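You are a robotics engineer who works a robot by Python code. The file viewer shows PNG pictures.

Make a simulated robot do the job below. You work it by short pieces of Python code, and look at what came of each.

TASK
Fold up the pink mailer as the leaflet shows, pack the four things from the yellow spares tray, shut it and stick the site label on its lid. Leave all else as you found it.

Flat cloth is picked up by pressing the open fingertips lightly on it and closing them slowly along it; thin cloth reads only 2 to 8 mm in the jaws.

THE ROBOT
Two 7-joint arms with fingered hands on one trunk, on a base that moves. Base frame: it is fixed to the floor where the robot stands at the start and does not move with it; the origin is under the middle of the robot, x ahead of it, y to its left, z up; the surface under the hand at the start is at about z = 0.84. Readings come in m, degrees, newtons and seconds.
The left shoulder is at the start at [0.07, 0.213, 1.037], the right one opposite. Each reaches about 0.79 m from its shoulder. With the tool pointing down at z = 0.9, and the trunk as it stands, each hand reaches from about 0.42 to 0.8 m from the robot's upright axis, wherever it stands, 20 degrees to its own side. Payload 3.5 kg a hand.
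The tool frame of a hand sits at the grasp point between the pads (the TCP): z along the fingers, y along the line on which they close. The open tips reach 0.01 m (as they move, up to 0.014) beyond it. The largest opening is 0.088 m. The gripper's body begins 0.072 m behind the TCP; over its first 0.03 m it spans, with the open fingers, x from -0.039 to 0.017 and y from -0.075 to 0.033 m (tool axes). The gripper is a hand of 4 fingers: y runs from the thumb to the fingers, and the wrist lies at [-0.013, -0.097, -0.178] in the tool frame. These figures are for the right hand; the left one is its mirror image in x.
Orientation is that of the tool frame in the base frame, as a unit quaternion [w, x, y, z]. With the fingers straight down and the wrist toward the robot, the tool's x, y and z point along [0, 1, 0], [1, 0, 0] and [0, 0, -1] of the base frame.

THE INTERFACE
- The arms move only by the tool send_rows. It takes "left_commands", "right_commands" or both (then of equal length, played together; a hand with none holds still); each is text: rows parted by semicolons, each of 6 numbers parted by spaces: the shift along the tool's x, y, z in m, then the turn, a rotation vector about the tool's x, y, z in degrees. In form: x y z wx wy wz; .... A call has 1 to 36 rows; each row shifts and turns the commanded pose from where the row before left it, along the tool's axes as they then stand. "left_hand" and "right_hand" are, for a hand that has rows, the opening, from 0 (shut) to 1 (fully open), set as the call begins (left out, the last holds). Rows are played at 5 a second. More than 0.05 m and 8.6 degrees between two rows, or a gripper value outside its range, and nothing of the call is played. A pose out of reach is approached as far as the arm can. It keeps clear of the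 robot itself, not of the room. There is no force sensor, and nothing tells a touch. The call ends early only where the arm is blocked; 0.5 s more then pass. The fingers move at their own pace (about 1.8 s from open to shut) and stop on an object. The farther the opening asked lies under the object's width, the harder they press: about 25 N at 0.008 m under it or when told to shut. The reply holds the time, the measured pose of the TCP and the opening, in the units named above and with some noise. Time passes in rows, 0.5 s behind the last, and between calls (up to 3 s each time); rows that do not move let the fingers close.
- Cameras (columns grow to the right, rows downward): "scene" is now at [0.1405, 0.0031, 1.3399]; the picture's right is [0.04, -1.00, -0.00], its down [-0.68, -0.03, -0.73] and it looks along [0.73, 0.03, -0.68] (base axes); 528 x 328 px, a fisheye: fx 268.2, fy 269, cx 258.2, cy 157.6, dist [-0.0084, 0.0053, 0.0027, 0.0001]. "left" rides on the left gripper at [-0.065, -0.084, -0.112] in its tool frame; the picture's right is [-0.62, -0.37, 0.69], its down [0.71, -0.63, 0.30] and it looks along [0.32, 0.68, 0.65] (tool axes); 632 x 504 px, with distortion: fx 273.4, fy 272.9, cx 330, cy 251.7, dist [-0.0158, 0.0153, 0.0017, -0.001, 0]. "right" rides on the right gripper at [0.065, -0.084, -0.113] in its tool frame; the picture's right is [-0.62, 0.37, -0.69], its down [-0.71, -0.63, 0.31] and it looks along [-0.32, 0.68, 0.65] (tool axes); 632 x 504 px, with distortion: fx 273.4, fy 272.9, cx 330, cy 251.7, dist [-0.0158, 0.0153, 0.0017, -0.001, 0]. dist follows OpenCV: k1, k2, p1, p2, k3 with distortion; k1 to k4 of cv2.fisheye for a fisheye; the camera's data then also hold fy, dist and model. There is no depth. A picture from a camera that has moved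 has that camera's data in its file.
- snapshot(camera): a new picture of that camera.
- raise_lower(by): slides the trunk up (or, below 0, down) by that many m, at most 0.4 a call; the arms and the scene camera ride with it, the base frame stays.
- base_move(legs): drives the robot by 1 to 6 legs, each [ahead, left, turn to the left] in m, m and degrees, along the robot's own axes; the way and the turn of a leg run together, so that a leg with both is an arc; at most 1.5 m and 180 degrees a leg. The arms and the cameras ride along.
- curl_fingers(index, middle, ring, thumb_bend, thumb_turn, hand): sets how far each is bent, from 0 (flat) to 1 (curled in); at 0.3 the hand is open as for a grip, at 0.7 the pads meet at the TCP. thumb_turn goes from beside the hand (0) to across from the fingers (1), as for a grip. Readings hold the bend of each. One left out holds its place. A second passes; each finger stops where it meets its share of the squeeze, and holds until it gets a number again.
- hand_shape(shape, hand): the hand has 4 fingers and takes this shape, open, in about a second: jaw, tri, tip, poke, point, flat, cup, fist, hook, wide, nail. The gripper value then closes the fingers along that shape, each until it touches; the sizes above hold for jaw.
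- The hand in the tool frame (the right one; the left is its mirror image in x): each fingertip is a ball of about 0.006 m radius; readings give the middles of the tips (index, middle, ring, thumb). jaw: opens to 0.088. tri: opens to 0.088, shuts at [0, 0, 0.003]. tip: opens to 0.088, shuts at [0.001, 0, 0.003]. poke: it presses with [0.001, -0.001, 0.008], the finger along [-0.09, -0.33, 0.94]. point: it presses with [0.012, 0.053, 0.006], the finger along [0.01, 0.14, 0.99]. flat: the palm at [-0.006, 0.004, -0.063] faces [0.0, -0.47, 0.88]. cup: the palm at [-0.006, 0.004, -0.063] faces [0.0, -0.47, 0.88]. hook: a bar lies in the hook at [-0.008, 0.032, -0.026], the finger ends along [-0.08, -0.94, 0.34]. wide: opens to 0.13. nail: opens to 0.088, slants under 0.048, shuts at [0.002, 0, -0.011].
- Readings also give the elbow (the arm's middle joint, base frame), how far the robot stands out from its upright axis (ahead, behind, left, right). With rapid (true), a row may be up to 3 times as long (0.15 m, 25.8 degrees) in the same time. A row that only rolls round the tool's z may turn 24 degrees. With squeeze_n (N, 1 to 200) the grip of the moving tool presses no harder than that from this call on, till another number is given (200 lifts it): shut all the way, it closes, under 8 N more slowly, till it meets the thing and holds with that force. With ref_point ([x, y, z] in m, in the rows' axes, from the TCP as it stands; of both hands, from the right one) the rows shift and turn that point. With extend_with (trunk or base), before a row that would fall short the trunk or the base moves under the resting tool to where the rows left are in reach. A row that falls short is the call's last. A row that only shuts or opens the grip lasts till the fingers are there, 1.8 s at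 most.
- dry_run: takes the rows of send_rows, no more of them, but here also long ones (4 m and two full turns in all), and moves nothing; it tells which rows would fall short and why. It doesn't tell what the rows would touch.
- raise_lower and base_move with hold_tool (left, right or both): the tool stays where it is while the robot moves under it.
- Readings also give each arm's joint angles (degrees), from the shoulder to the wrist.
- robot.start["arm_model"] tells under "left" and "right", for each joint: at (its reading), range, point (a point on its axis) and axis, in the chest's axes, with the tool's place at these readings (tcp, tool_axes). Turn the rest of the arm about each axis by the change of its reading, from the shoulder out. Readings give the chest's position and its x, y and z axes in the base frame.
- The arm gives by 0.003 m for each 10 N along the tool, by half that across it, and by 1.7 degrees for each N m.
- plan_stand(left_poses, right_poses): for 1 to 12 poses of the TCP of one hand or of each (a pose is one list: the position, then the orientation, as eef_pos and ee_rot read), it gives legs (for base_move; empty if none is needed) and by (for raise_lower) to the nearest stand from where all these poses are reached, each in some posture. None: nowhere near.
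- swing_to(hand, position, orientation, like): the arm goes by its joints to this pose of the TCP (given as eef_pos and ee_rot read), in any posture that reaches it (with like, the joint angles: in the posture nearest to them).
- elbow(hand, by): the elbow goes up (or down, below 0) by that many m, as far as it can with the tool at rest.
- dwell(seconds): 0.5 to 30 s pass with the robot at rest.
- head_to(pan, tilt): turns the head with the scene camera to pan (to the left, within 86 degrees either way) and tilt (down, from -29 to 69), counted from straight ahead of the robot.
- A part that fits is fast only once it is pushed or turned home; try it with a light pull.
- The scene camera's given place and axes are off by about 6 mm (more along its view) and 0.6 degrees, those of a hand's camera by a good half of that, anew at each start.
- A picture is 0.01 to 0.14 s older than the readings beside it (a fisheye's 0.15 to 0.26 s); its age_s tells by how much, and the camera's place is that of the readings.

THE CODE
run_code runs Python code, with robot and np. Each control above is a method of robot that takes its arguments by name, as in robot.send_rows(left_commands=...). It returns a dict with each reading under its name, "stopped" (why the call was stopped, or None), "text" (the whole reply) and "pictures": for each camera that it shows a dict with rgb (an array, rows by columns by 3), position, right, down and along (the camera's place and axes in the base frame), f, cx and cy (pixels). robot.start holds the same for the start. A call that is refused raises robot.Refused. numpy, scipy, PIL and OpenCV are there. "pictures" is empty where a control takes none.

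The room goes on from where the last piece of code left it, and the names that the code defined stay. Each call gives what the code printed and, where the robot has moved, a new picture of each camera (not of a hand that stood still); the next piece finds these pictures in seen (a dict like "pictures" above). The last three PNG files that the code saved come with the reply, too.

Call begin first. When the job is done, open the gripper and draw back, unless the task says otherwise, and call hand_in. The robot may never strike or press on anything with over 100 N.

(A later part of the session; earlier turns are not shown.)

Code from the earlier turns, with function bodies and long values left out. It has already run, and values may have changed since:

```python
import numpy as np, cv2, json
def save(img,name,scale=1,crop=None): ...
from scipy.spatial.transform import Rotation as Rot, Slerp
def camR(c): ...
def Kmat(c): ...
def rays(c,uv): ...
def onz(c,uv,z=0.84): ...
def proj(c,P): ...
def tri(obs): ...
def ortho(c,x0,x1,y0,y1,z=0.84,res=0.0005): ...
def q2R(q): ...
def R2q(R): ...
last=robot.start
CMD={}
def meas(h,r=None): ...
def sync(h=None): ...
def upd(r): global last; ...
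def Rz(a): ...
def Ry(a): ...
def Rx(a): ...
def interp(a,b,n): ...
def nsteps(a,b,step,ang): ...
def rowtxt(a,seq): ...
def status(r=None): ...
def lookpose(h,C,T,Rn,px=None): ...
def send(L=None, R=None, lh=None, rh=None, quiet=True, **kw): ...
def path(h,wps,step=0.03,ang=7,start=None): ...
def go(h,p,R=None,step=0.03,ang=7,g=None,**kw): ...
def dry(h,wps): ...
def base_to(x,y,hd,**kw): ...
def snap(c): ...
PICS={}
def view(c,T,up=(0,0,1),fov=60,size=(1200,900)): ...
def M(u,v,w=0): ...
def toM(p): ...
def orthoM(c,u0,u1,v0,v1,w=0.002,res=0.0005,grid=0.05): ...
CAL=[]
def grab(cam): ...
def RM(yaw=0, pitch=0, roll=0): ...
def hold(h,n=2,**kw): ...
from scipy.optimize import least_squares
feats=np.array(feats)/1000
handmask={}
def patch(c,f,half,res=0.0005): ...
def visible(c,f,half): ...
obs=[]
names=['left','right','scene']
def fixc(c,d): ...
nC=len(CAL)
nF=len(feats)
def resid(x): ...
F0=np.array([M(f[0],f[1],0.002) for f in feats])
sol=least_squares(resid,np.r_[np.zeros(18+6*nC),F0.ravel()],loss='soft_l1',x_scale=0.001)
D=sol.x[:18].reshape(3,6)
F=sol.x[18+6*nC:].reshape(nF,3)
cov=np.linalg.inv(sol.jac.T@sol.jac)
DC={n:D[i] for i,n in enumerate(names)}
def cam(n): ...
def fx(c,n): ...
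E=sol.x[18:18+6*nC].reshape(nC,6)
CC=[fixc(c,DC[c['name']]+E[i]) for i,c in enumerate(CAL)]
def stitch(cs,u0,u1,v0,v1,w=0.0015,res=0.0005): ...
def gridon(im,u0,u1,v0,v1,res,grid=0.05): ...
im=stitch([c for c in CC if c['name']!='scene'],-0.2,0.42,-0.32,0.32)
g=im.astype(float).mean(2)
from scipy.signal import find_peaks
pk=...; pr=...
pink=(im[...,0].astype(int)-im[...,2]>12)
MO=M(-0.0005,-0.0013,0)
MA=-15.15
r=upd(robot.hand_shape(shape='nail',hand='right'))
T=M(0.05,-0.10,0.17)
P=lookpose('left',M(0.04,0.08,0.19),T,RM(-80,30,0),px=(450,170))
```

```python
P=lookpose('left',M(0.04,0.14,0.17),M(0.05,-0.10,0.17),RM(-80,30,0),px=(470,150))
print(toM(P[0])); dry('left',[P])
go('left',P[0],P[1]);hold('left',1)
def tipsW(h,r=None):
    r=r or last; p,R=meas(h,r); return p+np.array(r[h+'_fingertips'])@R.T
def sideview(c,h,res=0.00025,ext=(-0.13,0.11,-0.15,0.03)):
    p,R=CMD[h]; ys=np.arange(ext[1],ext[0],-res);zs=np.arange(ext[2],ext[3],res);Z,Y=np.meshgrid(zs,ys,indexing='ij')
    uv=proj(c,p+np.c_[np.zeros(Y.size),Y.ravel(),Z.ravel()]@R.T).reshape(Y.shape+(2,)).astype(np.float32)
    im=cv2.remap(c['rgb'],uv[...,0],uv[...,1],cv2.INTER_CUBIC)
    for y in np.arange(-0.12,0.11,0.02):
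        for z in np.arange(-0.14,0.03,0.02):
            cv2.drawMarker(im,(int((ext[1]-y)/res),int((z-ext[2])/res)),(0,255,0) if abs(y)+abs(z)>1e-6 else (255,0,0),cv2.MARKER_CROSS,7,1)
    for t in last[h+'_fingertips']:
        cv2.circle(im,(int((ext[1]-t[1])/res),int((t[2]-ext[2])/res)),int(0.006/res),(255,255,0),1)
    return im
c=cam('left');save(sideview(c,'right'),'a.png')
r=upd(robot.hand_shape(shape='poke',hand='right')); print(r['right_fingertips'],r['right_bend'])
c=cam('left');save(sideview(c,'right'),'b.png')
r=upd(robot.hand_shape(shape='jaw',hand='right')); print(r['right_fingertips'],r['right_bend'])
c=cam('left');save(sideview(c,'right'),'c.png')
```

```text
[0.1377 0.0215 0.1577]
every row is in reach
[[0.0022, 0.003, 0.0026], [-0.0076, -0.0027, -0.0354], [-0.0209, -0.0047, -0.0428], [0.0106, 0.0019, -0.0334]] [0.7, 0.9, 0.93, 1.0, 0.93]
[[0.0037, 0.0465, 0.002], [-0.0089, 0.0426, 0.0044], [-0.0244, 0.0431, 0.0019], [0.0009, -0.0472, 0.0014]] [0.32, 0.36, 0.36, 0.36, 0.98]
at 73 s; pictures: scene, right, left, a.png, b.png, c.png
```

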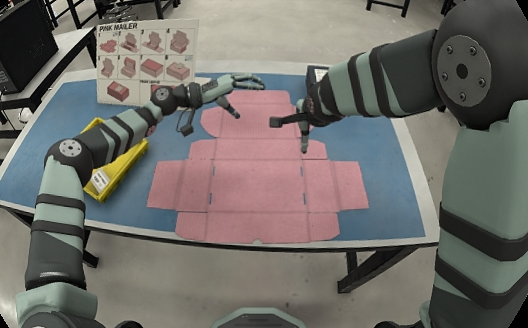

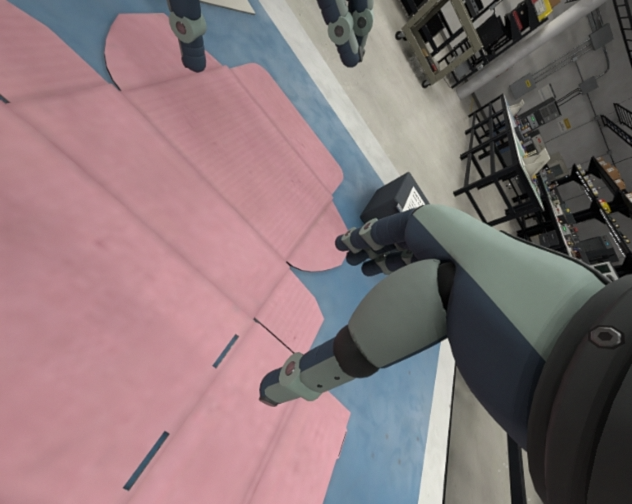

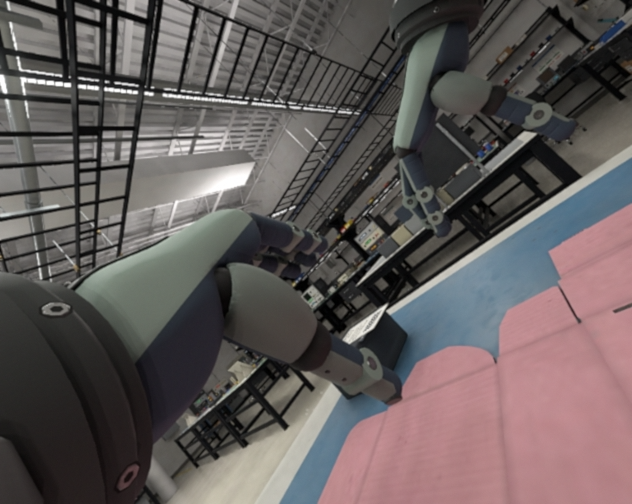

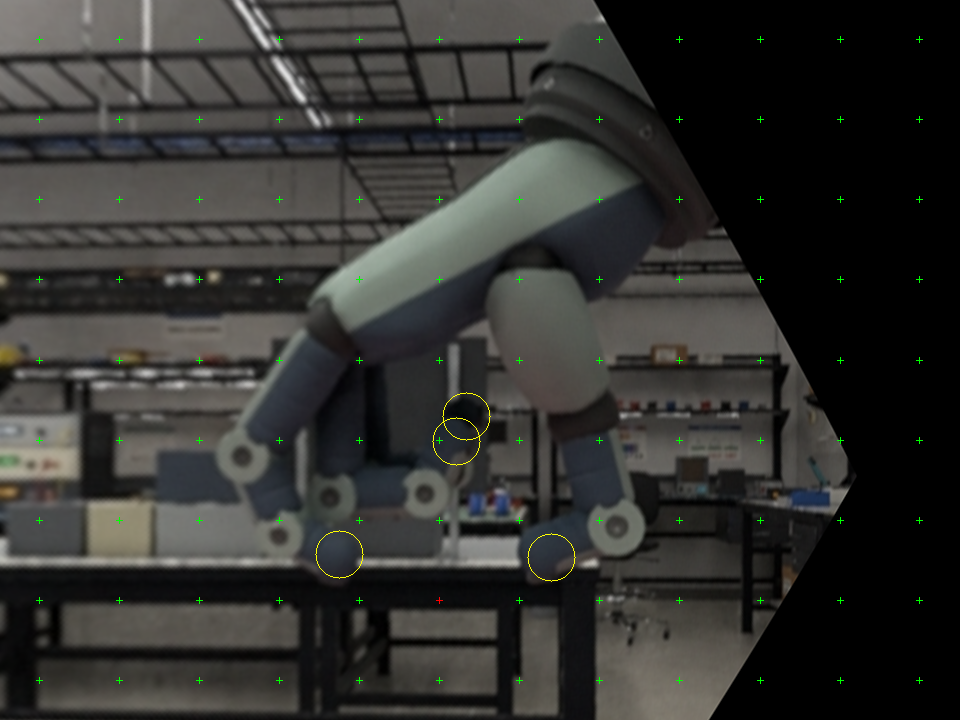

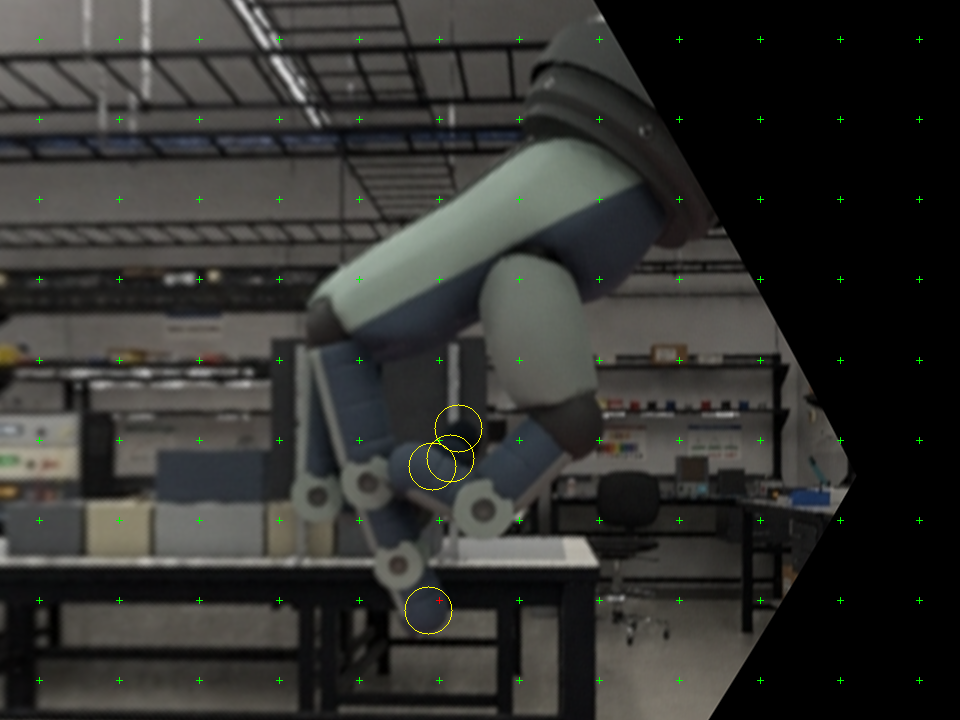

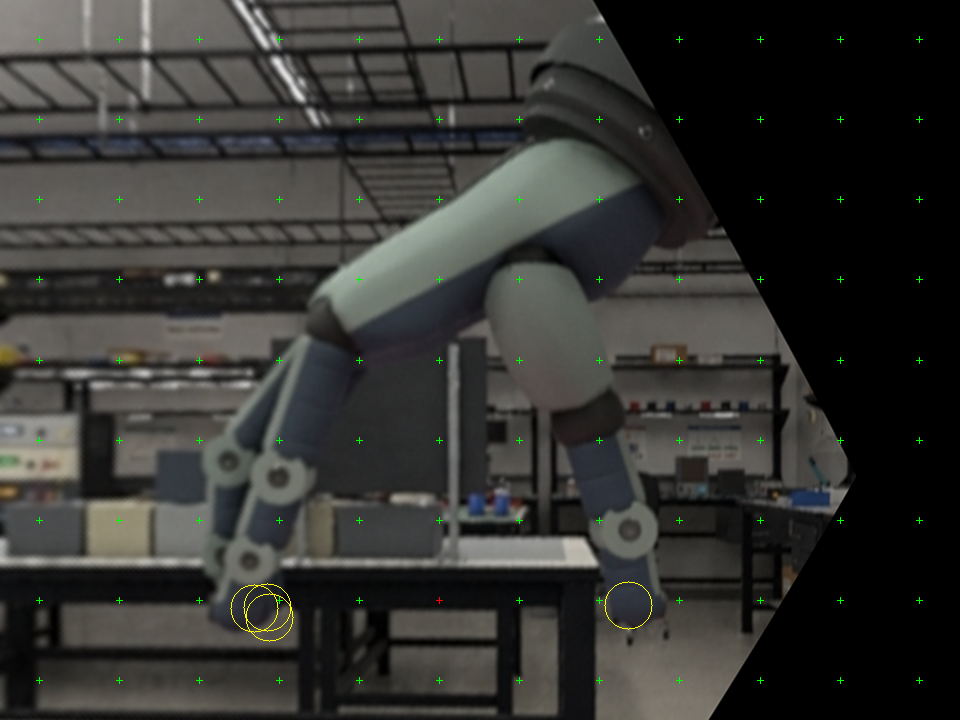

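```python
AM=robot.start['arm_model']
def fk_chest(h,q):
    m=AM[h];T=np.eye(4);pts=[]
    for i in range(7):
        ax=np.array(m['axis'][i],float);ax/=np.linalg.norm(ax);pt=np.array(m['point'][i])
        pts.append(T[:3,:3]@pt+T[:3,3])
        R=cv2.Rodrigues(ax*np.radians(q[i]-m['at'][i]))[0];A=np.eye(4);A[:3,:3]=R;A[:3,3]=pt-R@pt;T=T@A
    U,_,Vt=np.linalg.svd(np.array(m['tool_axes']).T)
    return T[:3,:3]@np.array(m['tcp'])+T[:3,3],T[:3,:3]@U@Vt,np.array(pts)
def chest(r=None):
    r=r or last; U,_,Vt=np.linalg.svd(np.array(r['chest axes']).T); return np.array(r['chest position']),U@Vt
def fk(h,q,ch=None):
    cp,cR=ch or chest();p,R,pts=fk_chest(h,q);return cp+cR@p,cR@R,cp+pts@cR.T
def ik(h,p,R,q0,ch=None,wq=0.00002):
    rg=np.array(AM[h]['range']);q0=np.clip(q0,rg[:,0]+1.01,rg[:,1]-1.01)
    def f(q):
        a,b,_=fk(h,q,ch);return np.r_[a-p,0.2*cv2.Rodrigues(R.T@b)[0].ravel(),wq*(q-q0)]
    s_=least_squares(f,q0,bounds=(rg[:,0]+1,rg[:,1]-1),max_nfev=60,x_scale=30)
    return s_.x,np.linalg.norm(s_.fun[:6])
def iks(h,p,R,n=12,ch=None):
    rg=np.array(AM[h]['range']);out=[];rs=np.random.RandomState(0)
    for i in range(n):
        q0=np.array(last[h+'_joint angles']) if i==0 else rg.mean(1)+(rs.rand(7)-.5)*np.diff(rg).ravel()*0.8
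        q,e=ik(h,p,R,q0,ch,wq=0.000005)
        if e<0.002: out.append((np.minimum(q-rg[:,0],rg[:,1]-q).min(),q,toM(fk(h,q,ch)[2][3])))
    return sorted(out,key=lambda a:-a[0])
for h in ['left','right']: print(fk(h,last[h+'_joint angles'])[0],meas(h)[0])
# blank model (mm), in mailer frame, mid-plane
def frame(o,a,b): return (np.array(o,float),np.array(a,float),np.array(b,float),np.cross(a,b))
def hinge(F,o2,dirv,ang):
    # F=(origin,e1,e2,n) n = inside normal; child: e1 = outward direction (rotated toward n), e2 = along the hinge
    o,e1,e2,n=F;O=o+o2[0]*e1+o2[1]*e2;d=dirv[0]*e1+dirv[1]*e2;t=np.cross(n,d);a=np.radians(ang)
    return (O,d*np.cos(a)+n*np.sin(a),t,n*np.cos(a)-d*np.sin(a))
ANG=dict(F=0,B=0,FL=0,FR=0,BL=0,BR=0,SL=0,SR=0,PL=0,PR=0,IL=0,IR=0,L=0,WL=0,WR=0,T=0)
def rect(l,w,w2=None): w2=w2 or w; return [(0,-w),(l,-w2),(l,w2),(0,w)]
EAR=[(0,3),(72,3),(75,6),(75,59),(50,72),(0,75)];WING=[(0,2),(12,4),(26,11),(46,31),(69,67),(69,124),(0,147)]
def blank(A=None,**kw):
    A=dict(A or ANG);A.update(kw);P={}
    B0=frame([0,0,1.5],[1,0,0],[0,1,0]);P['base']=(B0,[(-79,-123.3),(79,-123.3),(79,123.3),(-79,123.3)])
    f=hinge(B0,(-79,0),(-1,0),A['F']);P['F']=(f,rect(78.5,120.2))
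    b=hinge(B0,(79,0),(1,0),A['B']);P['B']=(b,rect(78,120.2))
    for nm,par,sg in [('FL',f,-1),('FR',f,1),('BL',b,1),('BR',b,-1)]:
        P[nm]=(hinge(par,(0,120.2*sg),(0,sg),A[nm]),[(x,-sg*y) for x,y in EAR])
    for k,sg in [('L',1),('R',-1)]:
        s1=hinge(B0,(0,123.3*sg),(0,sg),A['S'+k]);P['S'+k]=(s1,rect(78.5,80.5))
        s2=hinge(s1,(78.5,0),(1,0),A['P'+k]);P['P'+k]=(s2,rect(6.8,76.5))
        s3=hinge(s2,(6.8,0),(1,0),A['I'+k]);P['I'+k]=(s3,rect(76,76.5,74))
    l=hinge(b,(78,0),(1,0),A['L']);P['L']=(l,rect(154.5,112))
    for nm,sg in [('WL',1),('WR',-1)]: P[nm]=(hinge(l,(0,112*sg),(0,sg),A[nm]),[(x,-sg*y) for x,y in WING])
    P['T']=(hinge(l,(154.5,0),(1,0),A['T']),[(0,-107.5),(52,-107.5),(66,-102),(72,-88),(72,88),(66,102),(52,107.5),(0,107.5)])
    return P
def ppts(pn): (o,e1,e2,n),poly=pn; return np.array([o+x*e1+y*e2 for x,y in poly])/1000
def MW(P): return MO+np.array(P,float)@Rz(MA).T
def overlay(c,A=None,scale=2,crop=None,only=None,**kw):
    im=cv2.resize(c['rgb'],None,fx=scale,fy=scale,interpolation=cv2.INTER_CUBIC)
    for nm,pn in blank(A,**kw).items():
        if only and nm not in only: continue
        p=ppts(pn);p=np.vstack([np.linspace(p[i],p[(i+1)%len(p)],6) for i in range(len(p))])
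        uv=(proj(c,MW(p))+0.5)*scale-0.5
        if np.abs(uv).max()<6000: cv2.polylines(im,[np.int32(uv*16)],True,(0,255,0),1,cv2.LINE_AA,4)
    if crop: x0,y0,x1,y1=[int(a*scale) for a in crop];im=im[y0:y1,x0:x1]
    return im
go('left',M(0.02,0.12,0.15),RM(-50,0,0))
save(overlay(cam('scene'),scale=4,crop=(120,60,400,260)),'a.png');save(overlay(cam('right')),'b.png')
status()
```

```text
[0.7392 0.0283 1.0007] [0.7423 0.0264 0.999 ]
[ 0.6235 -0.0664  0.9815] [ 0.6264 -0.0685  0.9797]
left pos [0.6545 0.1506 0.9921] err [-0.0007 -0.0023  0.0021] angerr 0.4 open 0.0878 jaw q [142.7, 25.8, 24.3, 107.9, 6.1, -16.4, -55.3]
right pos [ 0.6264 -0.0685  0.9798] err [-0.0002 -0.0012 -0.0002] angerr 0.3 open 0.0835 jaw q [148.6, -11.4, 11.7, 108.2, 6.6, -3.1, 14.8]
t 75.8 base [0.1189, 0.1679, -15.2] chest [0.1257, 0.1686, 1.1384] stopped None
at 76 s; pictures: scene, left, a.png, b.png
```

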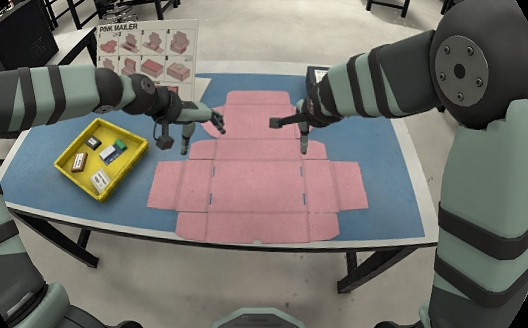

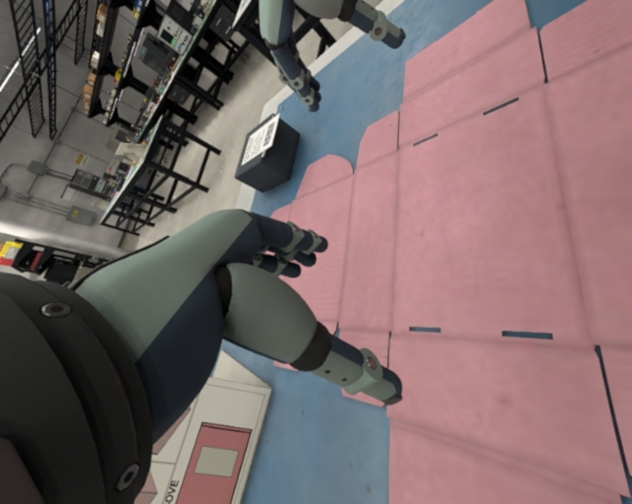

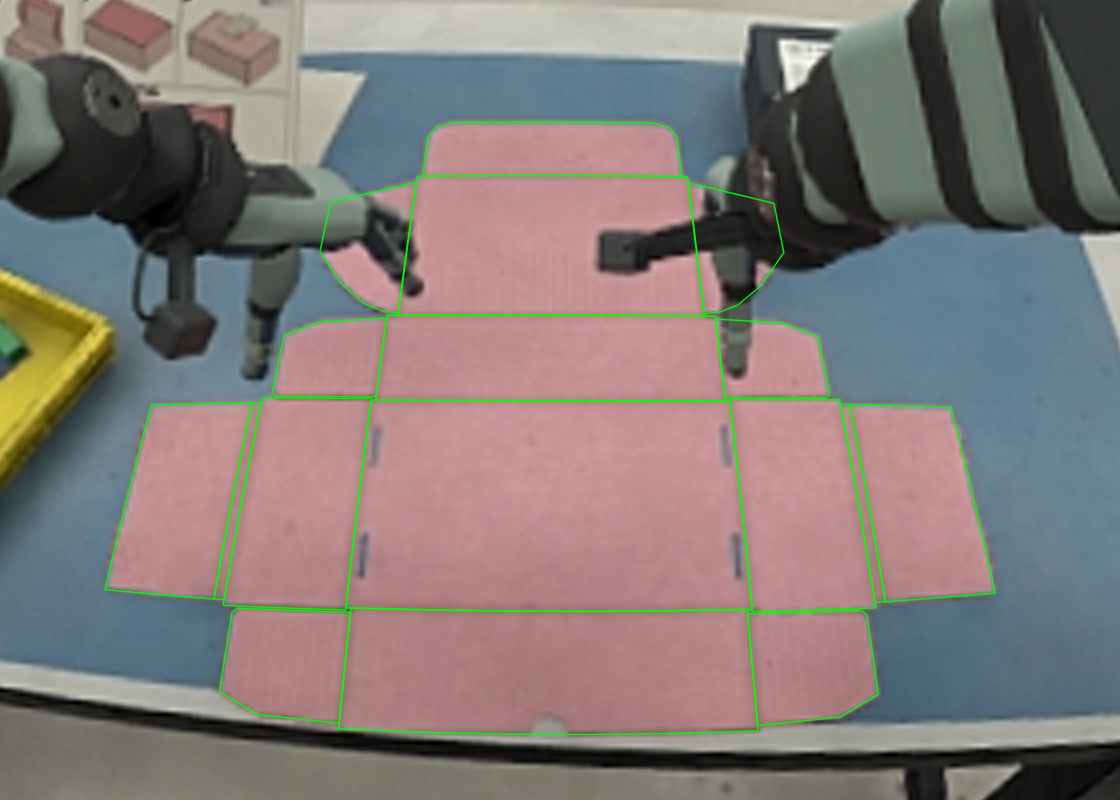

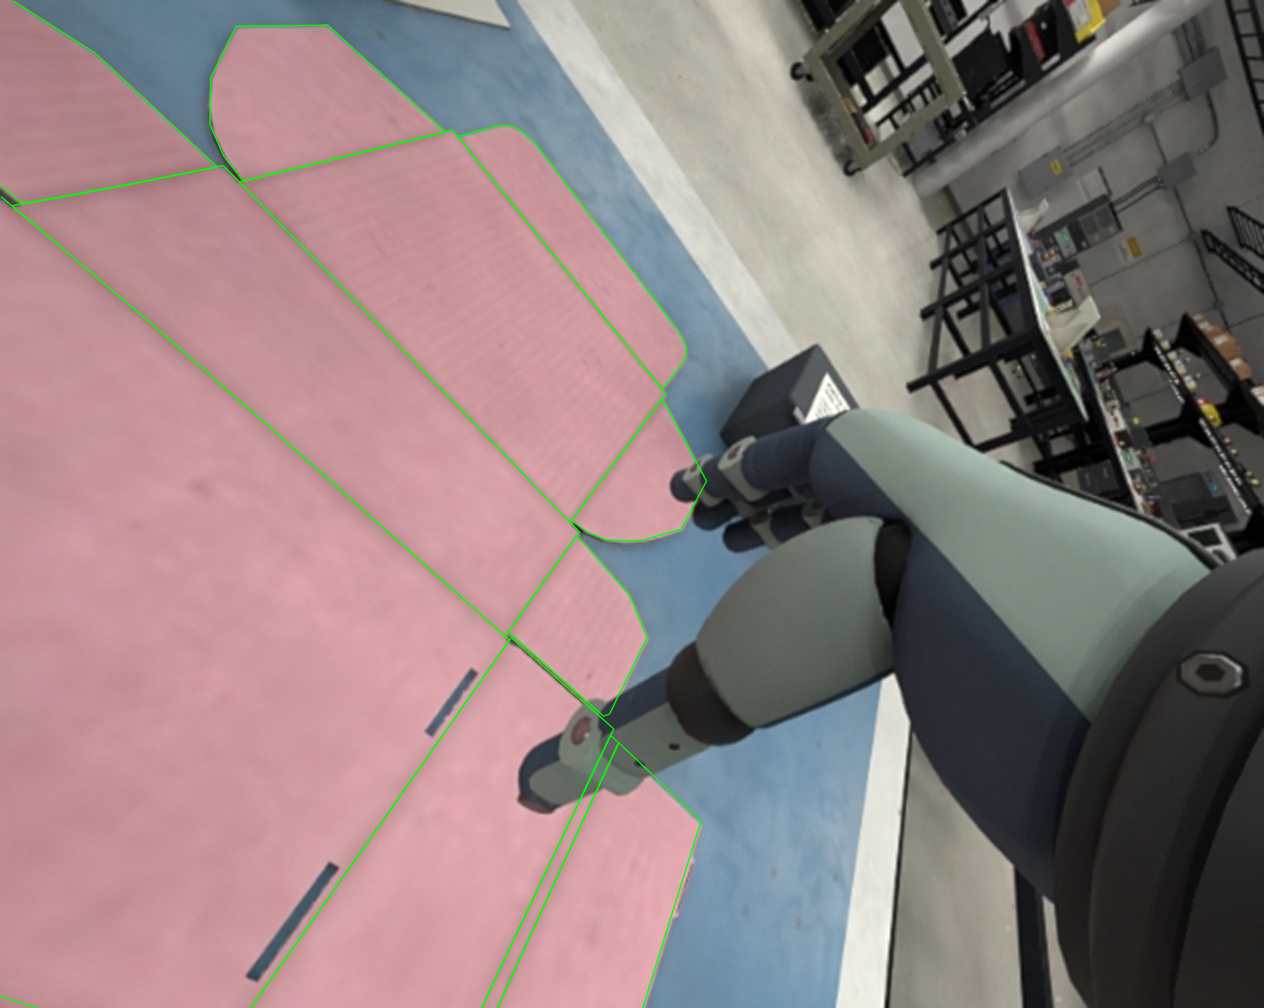

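```python
def resync(hs=('left','right'),n=5):
    acc={h:[] for h in hs}
    for i in range(n):
        upd(robot.dwell(seconds=0.5))
        for h in hs: acc[h].append(meas(h))
    for h in hs:
        p=np.mean([a[0] for a in acc[h]],0);R=Rot.from_matrix([a[1] for a in acc[h]]).mean().as_matrix()
        print(h,'resync d',((p-CMD[h][0])*1000).round(1),'sd',(np.std([a[0] for a in acc[h]],0)*1000).round(1)); CMD[h]=(p,R)
def Raxes(z,y):
    z=np.array(z,float);z/=np.linalg.norm(z);y=np.array(y,float);y-=z*(y@z);y/=np.linalg.norm(y)
    return Rz(MA)@np.c_[np.cross(y,z),y,z]
def scoop(az,t): # fingers point to azimuth az (deg, from +u toward +v), t deg below level, palm up
    a,t=np.radians(az),np.radians(t); return Raxes([np.cos(a)*np.cos(t),np.sin(a)*np.cos(t),-np.sin(t)],[0,0,-1])
def at(pM,R,tip): return (M(*pM)-R@np.array(tip),R)
resync()
for az,t,pm in [(90,25,(0.24,-0.18,0.006)),(70,25,(0.24,-0.18,0.006)),(90,45,(0.24,-0.18,0.006)),(90,25,(0.0,-0.29,0.006)),(90,25,(0.04,-0.1,0.06)),(0,25,(-0.16,-0.05,0.006))]:
    p,R=at(pm,scoop(az,t),(-0.009,0.05,0.003))
    o=iks('right',p,R,8); print(az,t,pm)
    for a in o[:3]: print('   ',round(a[0]),a[1].round(),a[2].round(2))
```

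```text
left resync d [-0.7 -2.3  2. ] sd [0. 0. 0.]
right resync d [-0.3 -1.2 -0.3] sd [0. 0. 0.]
90 25 (0.24, -0.18, 0.006)
70 25 (0.24, -0.18, 0.006)
90 45 (0.24, -0.18, 0.006)
90 25 (0.0, -0.29, 0.006)
    50 [120.  48.  31.  85.  34. -44.  46.] [-0.23 -0.42  0.38]
    45 [125.  41.  14.  87.  13. -47.  58.] [-0.23 -0.4   0.41]
    44 [126.  40.  12.  87.  10. -47.  60.] [-0.22 -0.4   0.41]
90 25 (0.04, -0.1, 0.06)
    50 [117.  28.  48.  86.  34. -39.  71.] [-0.18 -0.34  0.4 ]
    50 [119.  27.  44.  86.  29. -40.  73.] [-0.18 -0.33  0.41]
    46 [123.  23.  32.  87.  14. -42.  82.] [-0.18 -0.31  0.43]
0 25 (-0.16, -0.05, 0.006)
    3 [ 130.  -13.   56.  141.   56.   19. -125.] [-0.2  -0.12  0.47]
    1 [ 142.  -22.   50.  141.   39.   18. -124.] [-0.25 -0.08  0.5 ]
at 78 s; pictures: scene
```

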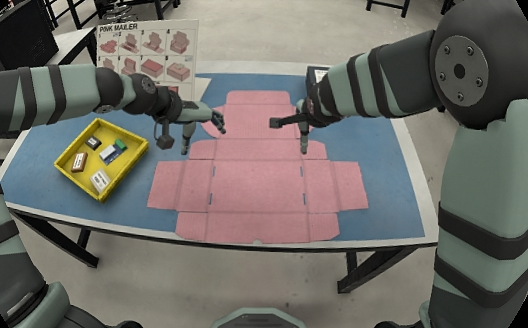

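```python
upd(robot.head_to(pan=0,tilt=69));upd(robot.dwell(seconds=0.5));cs=cam('scene')
P=lookpose('right',M(-0.12,-0.30,0.22),M(-0.42,0.0,-0.05),RM(100,0,0),px=(120,200))
print(toM(P[0]),Rz(MA).T@P[1]);dry('right',[P])
go('right',M(0.0,-0.2,0.16),RM(40,0,0))
go('right',P[0],P[1]);c=cam('right')
save(view(c,M(-0.42,0,-0.1),fov=90),'a.png');save(cs,'b.png',2);status()
```

```text
[-0.1148 -0.1701  0.1358] [[-0.9149 -0.1375 -0.3795]
 [-0.2709  0.9062  0.3246]
 [ 0.2993  0.3998 -0.8664]]
every row is in reach
left pos [0.6543 0.1498 0.9914] err [-0.0002 -0.0009 -0.0006] angerr 0.1 open 0.0878 jaw q [143.0, 25.9, 24.3, 107.8, 6.1, -16.8, -55.2]
right pos [ 0.4495 -0.0894  0.9763] err [0.0003 0.0024 0.0005] angerr 0.1 open 0.0835 jaw q [129.7, 33.4, 3.7, 98.6, -52.3, -64.4, -69.5]
t 84.7 base [0.1189, 0.1679, -15.2] chest [0.1261, 0.1661, 1.1353] stopped None
at 85 s; pictures: scene, right, a.png, b.png
```

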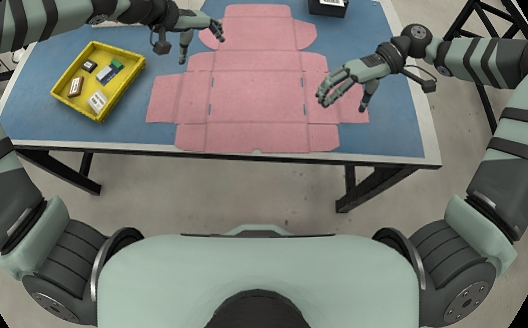

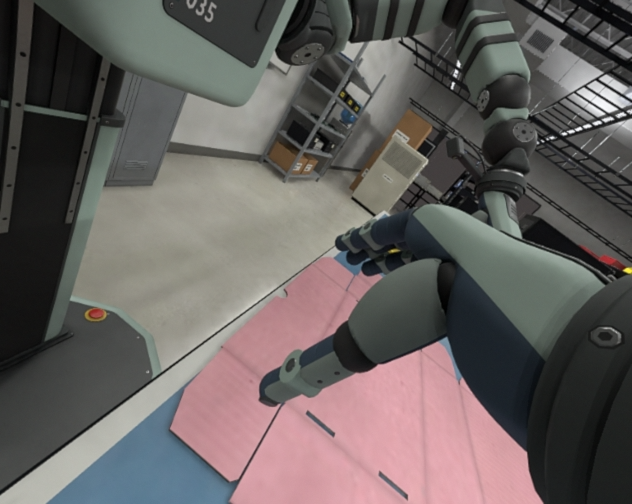

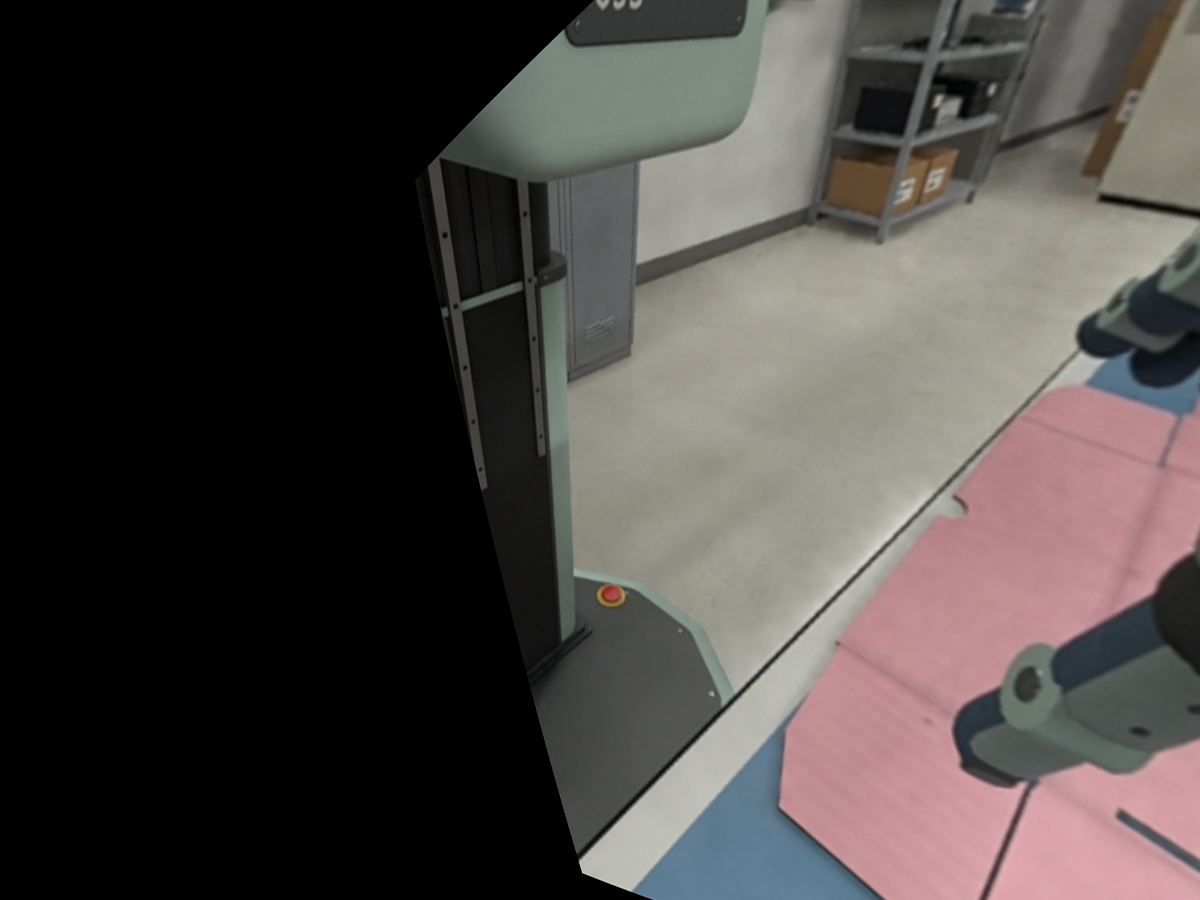

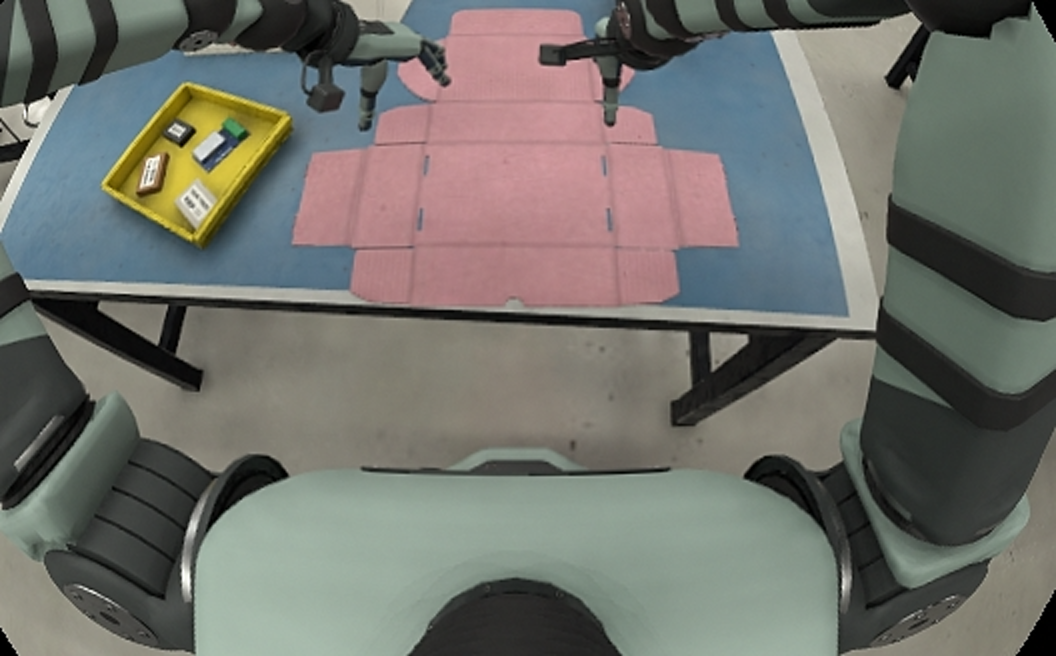

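```python
upd(robot.head_to(pan=0,tilt=58))
go('right',M(-0.05,-0.25,0.16),RM(70,0,0))
go('left',M(-0.06,0.14,0.16),RM(-60,0,0))
b=M(-0.36,-0.02); base_to(b[0],b[1],-15.2); status()
for az,t,pm in [(90,25,(0.24,-0.18,0.006)),(80,25,(0.24,-0.18,0.006)),(90,25,(0.15,-0.1,0.006)),(90,25,(0.04,-0.1,0.06))]:
    p,R=at(pm,scoop(az,t),(-0.009,0.05,0.003))
    o=iks('right',p,R,6); print(az,t,pm)
    for a in o[:2]: print('   ',round(a[0]),a[1].round(),a[2].round(2))
for pm,yw in [((0.0,-0.02,0.01),-80),((0.03,-0.02,0.01),-70),((-0.05,0.05,0.01),-80)]:
    o=iks('left',M(*pm),RM(yw),6); print(pm,yw)
    for a in o[:2]: print('   ',round(a[0]),a[1].round(),a[2].round(2))
```

```text
left pos [0.7161 0.1434 0.995 ] err [0. 0. 0.] angerr 0.0 open 0.0878 jaw q [154.6, 33.7, 17.6, 123.6, 5.4, -17.6, -65.7]
right pos [ 0.6252 -0.2325  1.0009] err [0. 0. 0.] angerr 0.0 open 0.0835 jaw q [154.5, 19.2, -18.8, 110.9, -36.3, -36.1, -72.6]
t 91.2 base [0.257, 0.1182, -14.8] chest [0.2608, 0.1159, 1.1364] stopped None
90 25 (0.24, -0.18, 0.006)
    47 [108.  24.  38.  63.  24. -51.  63.] [-0.01 -0.33  0.36]
    47 [108.  24.  36.  63.  22. -51.  65.] [-0.01 -0.33  0.36]
80 25 (0.24, -0.18, 0.006)
    52 [107.  29.  46.  69.  32. -41.  68.] [-0.02 -0.35  0.36]
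    50 [110.  27.  38.  71.  22. -42.  74.] [-0.02 -0.35  0.37]
90 25 (0.15, -0.1, 0.006)
    49 [117.  26.  38.  95.  19. -30.  78.] [-0.03 -0.34  0.4 ]
    44 [121.  21.  28.  96.   7. -31.  85.] [-0.03 -0.32  0.42]
90 25 (0.04, -0.1, 0.06)
    21 [104.  49.  81. 123.  58. -15.  79.] [-0.07 -0.44  0.34]
    20 [114.  48.  67. 124.  49. -17.  81.] [-0.08 -0.43  0.38]
(0.0, -0.02, 0.01) -80
    19 [103.  30.  61. 125.  28.   9. -83.] [-0.02  0.32  0.34]
    19 [128.   1.  21. 125. -18.   8. -70.] [-0.03  0.19  0.46]
(0.03, -0.02, 0.01) -70
    23 [ 98.  31.  67. 121.  35.  14. -78.] [-0.02  0.33  0.32]
    22 [124.   8.  28. 122.  -5.  11. -64.] [-0.03  0.22  0.44]
(-0.05, 0.05, 0.01) -80
    5 [130.   9.   8. 139. -26.  13. -87.] [-0.04  0.24  0.46]
    5 [109.  45.  50. 139.  25.  13. -91.] [-0.07  0.39  0.35]
at 91 s; pictures: scene, right, left
```

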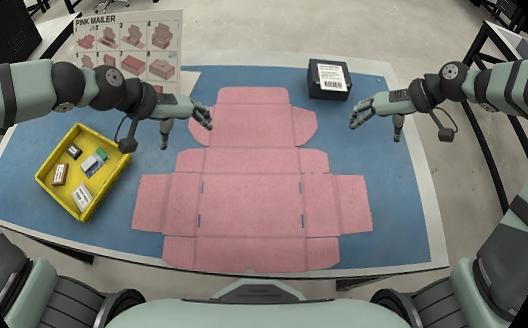

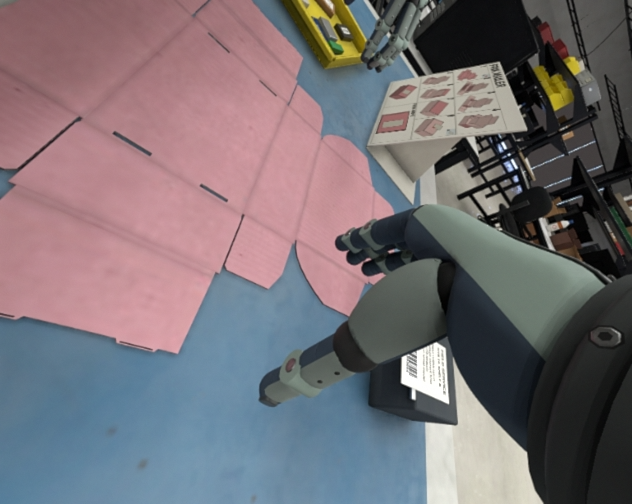

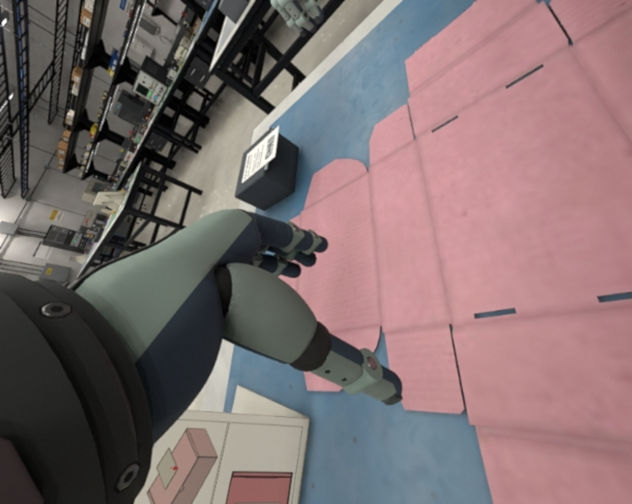

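```python
def errM(h): return (Rz(MA).T@(meas(h)[0]-CMD[h][0])*1000).round(1)
def tipsM(h): return (toM(tipsW(h))*1000).round(1)
def fly(h,p,R=None,k=0.4,**kw):
    r=go(h,p,R,**kw); a,B=meas(h);c0,C=CMD[h]
    if np.linalg.norm(a-c0)<0.004: CMD[h]=(c0+k*(a-c0),C@Rot.from_rotvec(k*Rot.from_matrix(C.T@B).as_rotvec()).as_matrix())
    else: print('large err',h,errM(h))
    return r
for w in [0.10,0.06,0.04,0.025]:
    fly('left',M(0.01,-0.02,w),RM(-70)); print(w,errM('left'))
for w in [0.018,0.016,0.014,0.013,0.012,0.011,0.010,0.009,0.008]:
    go('left',M(0.01,-0.02,w)); print(w,errM('left'),tipsM('left')[:,2],np.array(last['left_fingertips'])[:,1:].ravel()*1000)
```

```text
0.1 [ 0.4 -1.   0.3]
0.06 [-0.9 -0.3  0.5]
0.04 [0.9 0.2 0.5]
0.025 [ 0.1 -0.  -1. ]
0.018 [-1.5 -0.   1.9] [17.9 16.9 20.6 18.2] [ 48.6   2.5  50.8   3.6  50.3  -0.1 -50.6   1.2]
0.016 [-0.4  0.8  1.9] [15.8 14.7 18.5 16.3] [ 48.6   2.5  50.8   3.6  50.3  -0.1 -50.6   1.2]
0.014 [-0.6  1.8  2.3] [14.2 13.1 16.9 14.7] [ 48.6   2.5  50.8   3.6  50.3  -0.1 -50.6   1.2]
0.013 [-1.5  0.1  0.5] [11.4 10.3 14.1 11.9] [ 48.6   2.5  50.8   3.6  50.3  -0.1 -50.6   1.2]
0.012 [-1.1 -0.1  1. ] [10.9  9.8 13.5 11.4] [ 48.6   2.5  50.8   3.6  50.3  -0.1 -50.6   1.2]
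0.011 [-1.6 -0.3  2.1] [11.   9.9 13.7 11.5] [ 48.6   2.5  50.8   3.6  50.3  -0.1 -50.6   1.2]
0.01 [-0.2 -0.9  2.3] [10.3  9.2 13.  10.6] [ 48.6   2.5  50.8   3.6  50.3  -0.1 -50.6   1.2]
0.009 [-0.2 -1.1  3. ] [10.1  9.  12.8 10.2] [ 48.6   2.5  50.8   3.6  50.3  -0.1 -50.6   1.2]
0.008 [-1.1 -1.3  4.1] [10.4  9.8 13.1 10.1] [ 48.6   2.5  49.7   3.2  50.3  -0.1 -50.6   1.2]
at 100 s; pictures: scene, left
```

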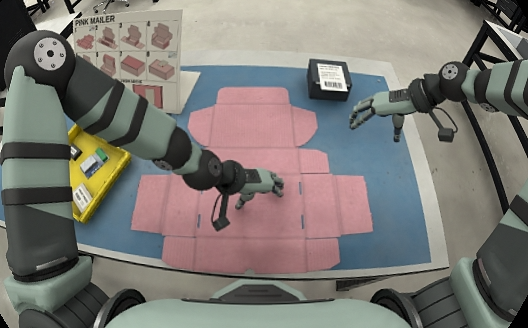

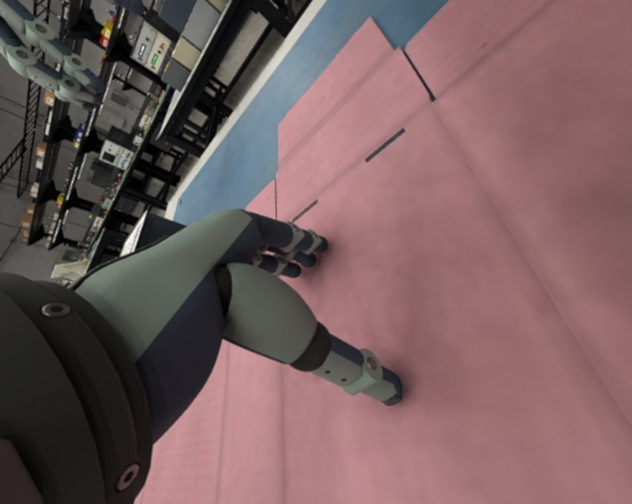

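```python
def swing(h,p,R,like=None):
    kw={}
    if like is not None: kw['like']=[float(a) for a in like]
    r=upd(robot.swing_to(hand=h,position=[float(a) for a in p],orientation=[float(a) for a in R2q(R)],**kw))
    if r['stopped']: print('STOPPED',r['stopped']); sync(h)
    else: CMD[h]=(np.array(p,float),R)
    return r
go('right',M(0.02,-0.27,0.2),RM(70,0,0),g=1.0)
p,R=at((0.10,-0.22,0.13),scoop(90,25),(-0.009,0.05,0.003))
o=iks('right',p,R,6);print(o[0])
swing('right',p,R,o[0][1]);status()
p,R=at((0.235,-0.205,0.05),scoop(90,25),(-0.009,0.05,0.003))
fly('right',p,R);print(tipsM('right'))
save(overlay(cam('left')),'a.png')
```

```text
(np.float64(26.959991405257227), array([143.04  ,  46.5199,  33.1222, 105.6106,  39.0476, -44.6384,  65.0901]), array([-0.1369, -0.4343,  0.4537]))
left pos [0.6078 0.0194 0.8523] err [-0.0011 -0.001   0.0043] angerr 0.7 open 0.088 jaw q [123.9, 10.1, 30.2, 127.0, -3.8, 16.0, -65.5]
right pos [ 0.6566 -0.1812  1.0155] err [-0.0004 -0.0005 -0.0011] angerr 0.3 open 0.0835 jaw q [144.6, 46.4, 31.5, 106.7, 37.8, -44.6, 66.0]
t 104.4 base [0.2571, 0.1181, -14.8] chest [0.2575, 0.1155, 1.137] stopped None
[[ 246.9 -205.5   51.8]
 [ 233.2 -205.6   50.5]
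 [ 219.5 -208.2   51.1]
 [ 241.9 -164.8  141.8]]
at 106 s; pictures: scene, right, a.png
```

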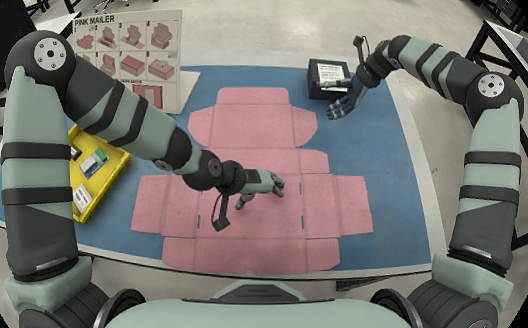

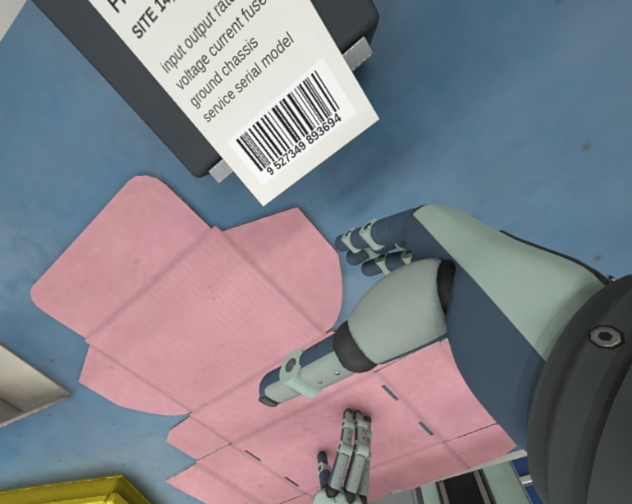

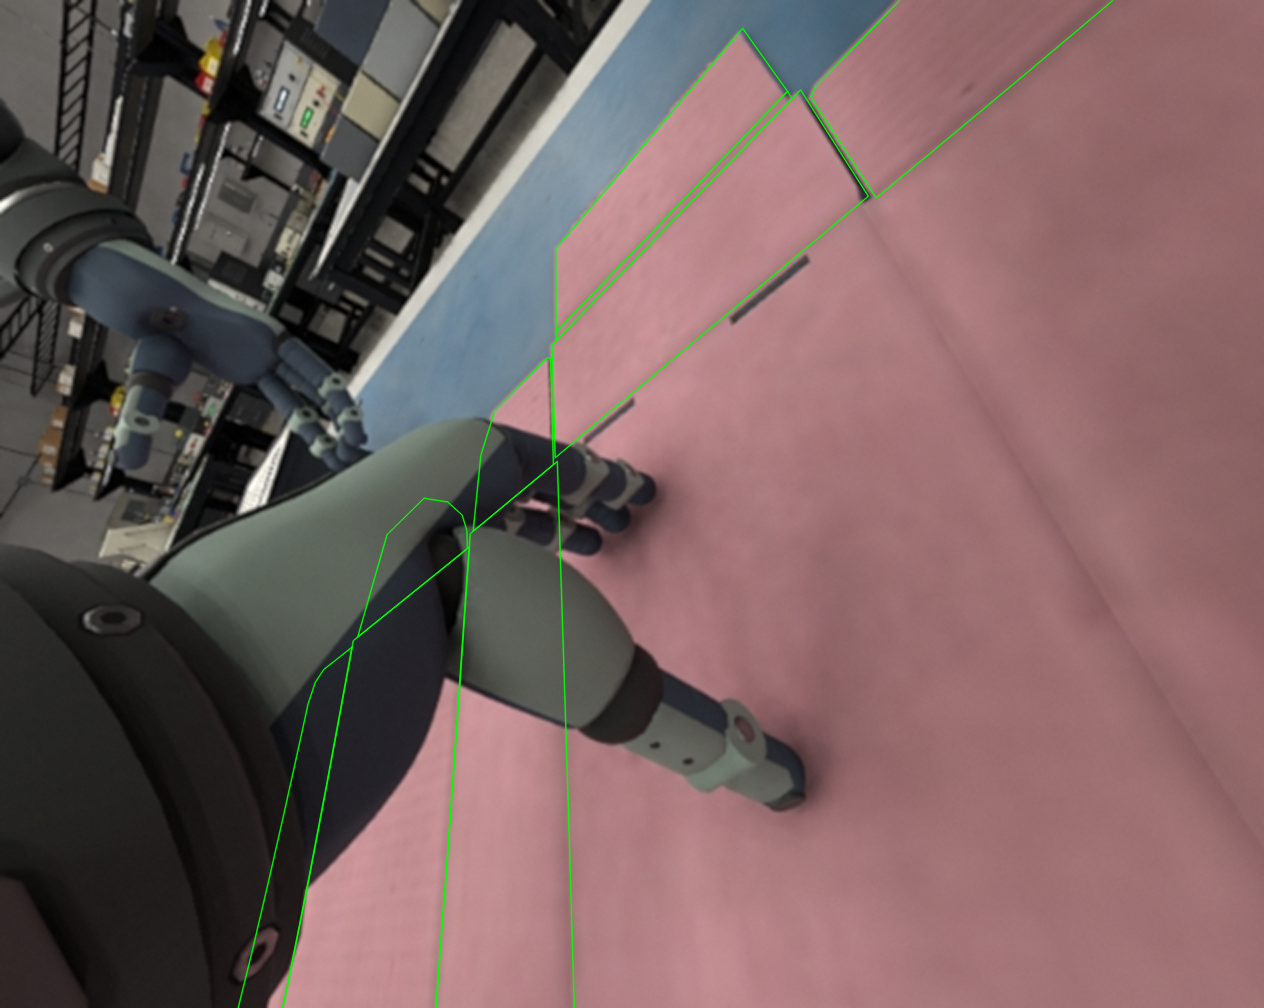

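```python
c=cam('right');PICS['lab2']=c;c1=fx(PICS['lab1'],'right')
for a,b in [((264,206),(105,232)),((379,119),(210,293))]:
    p,e=tri([(c,a),(c1,b)]);print(toM(p),e)
TIPR=np.array(last['right_fingertips']);print(TIPR)
RS=scoop(90,28);mid=TIPR[1]
for w in [0.02,0.012]:
    fly('right',*at((0.243,-0.197,w),RS,mid));print(w,errM('right'),tipsM('right')[:3,2])
for w in [0.009,0.008,0.007,0.006,0.005]:
    go('right',*at((0.243,-0.197,w),RS,mid));print(w,errM('right'),tipsM('right')[:3,2],np.array(last['right_fingertips'])[:3,1:].ravel()*1000)
save(cam('right'),'a.png',4,(230,160,450,320))
```

```text
[ 0.3014 -0.1907  0.0782] [array([-0.4,  0.2]), array([0.2, 0.3])]
[ 0.2978 -0.2659  0.0781] [array([ 0.6, -0.4]), array([-0.4, -0.3])]
[[ 0.0049  0.0487  0.002 ]
 [-0.0088  0.05    0.0025]
 [-0.0225  0.0506 -0.0002]
 [-0.0003 -0.05    0.0008]]
0.02 [-0.1  0.3 -0.3] [20.8 19.5 20.3]
0.012 [0.8 0.3 0.4] [14.  12.7 13.5]
0.009 [ 0.2 -1.6 -0.7] [9.7 8.2 8.9] [48.7  2.  50.   2.5 50.6 -0.2]
0.008 [ 0.3 -1.6 -0.5] [8.9 7.5 8.1] [48.7  2.  50.   2.5 50.6 -0.2]
0.007 [ 0.3 -1.6  0.5] [8.9 7.5 8.1] [48.7  2.  50.   2.5 50.6 -0.2]
0.006 [ 0.3  0.3 -0. ] [7.4 6.  6.6] [48.7  2.  50.   2.5 50.6 -0.2]
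0.005 [ 0.1 -0.9  0.7] [6.  6.1 6.9] [49.3  3.2 49.3  2.9 49.8  0.2]
at 110 s; pictures: scene, right, a.png
```

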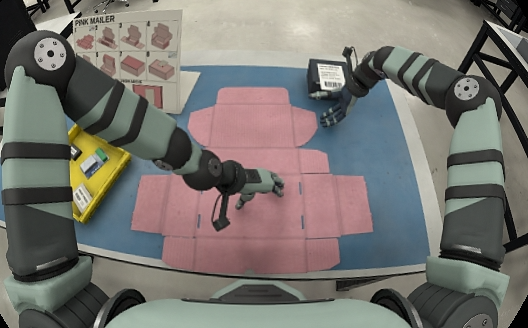

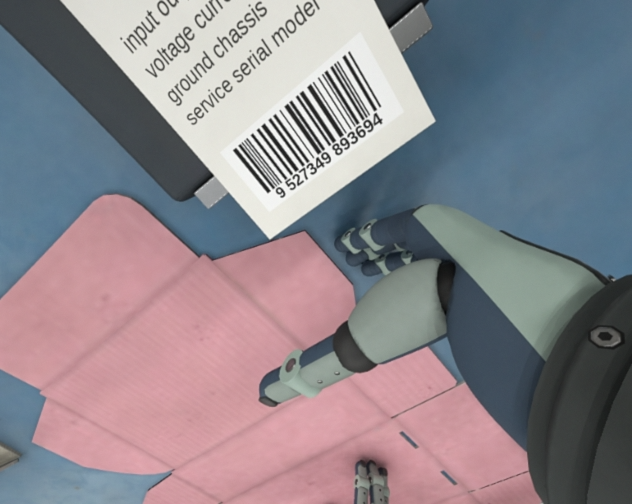

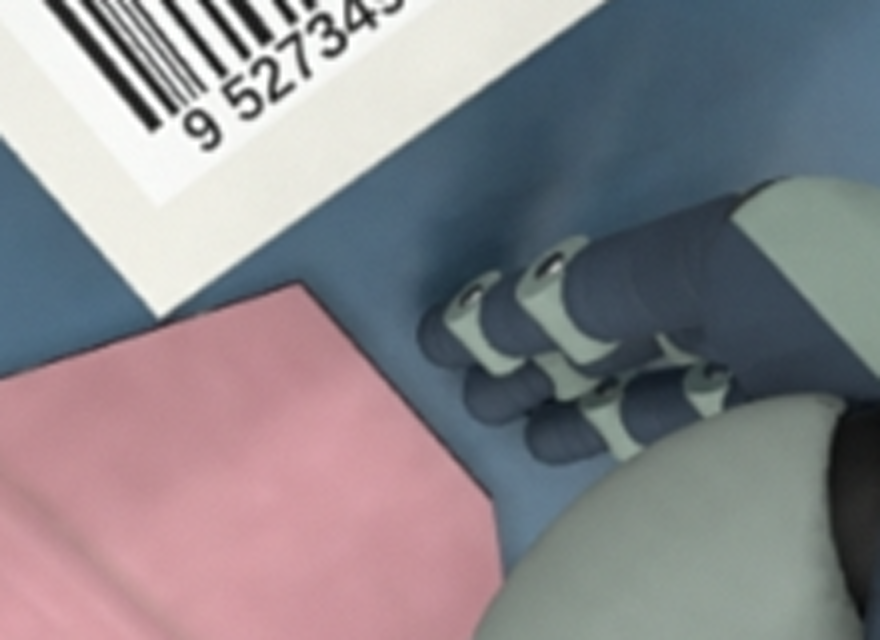

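```python
ims=[]
for v in [-0.188,-0.185,-0.182,-0.179]:
    go('right',*at((0.243,v,0.005),RS,mid),step=0.002);print(v,errM('right'),tipsM('right')[:3,1:].ravel(),np.array(last['right_fingertips'])[:3,1:].ravel()*1000)
    ims.append(overlay(cam('right'),scale=4,crop=(260,190,410,310)))
save(np.vstack([np.hstack(ims[:2]),np.hstack(ims[2:])]),'a.png')
```

```text
-0.188 [-1.  -3.   1.5] [-189.1    9.9 -191.     6.2 -193.1    7.8] [46.1  2.8 50.2  2.8 49.8  0.2]
-0.185 [ 0.2 -2.7  1.6] [-186.    10.1 -187.9    6.4 -190.1    7.9] [46.1  2.8 50.2  2.8 49.8  0.2]
-0.182 [ 0.2 -3.7  0.4] [-184.1    8.9 -185.4    3.9 -188.1    6.8] [46.1  2.8 51.1  4.  49.8  0.2]
-0.179 [ 2.6 -3.   2.2] [-180.3   10.7 -180.7    7.  -184.4    8.6] [46.1  2.8 49.5  4.2 49.8  0.2]
at 114 s; pictures: scene, right, a.png
```

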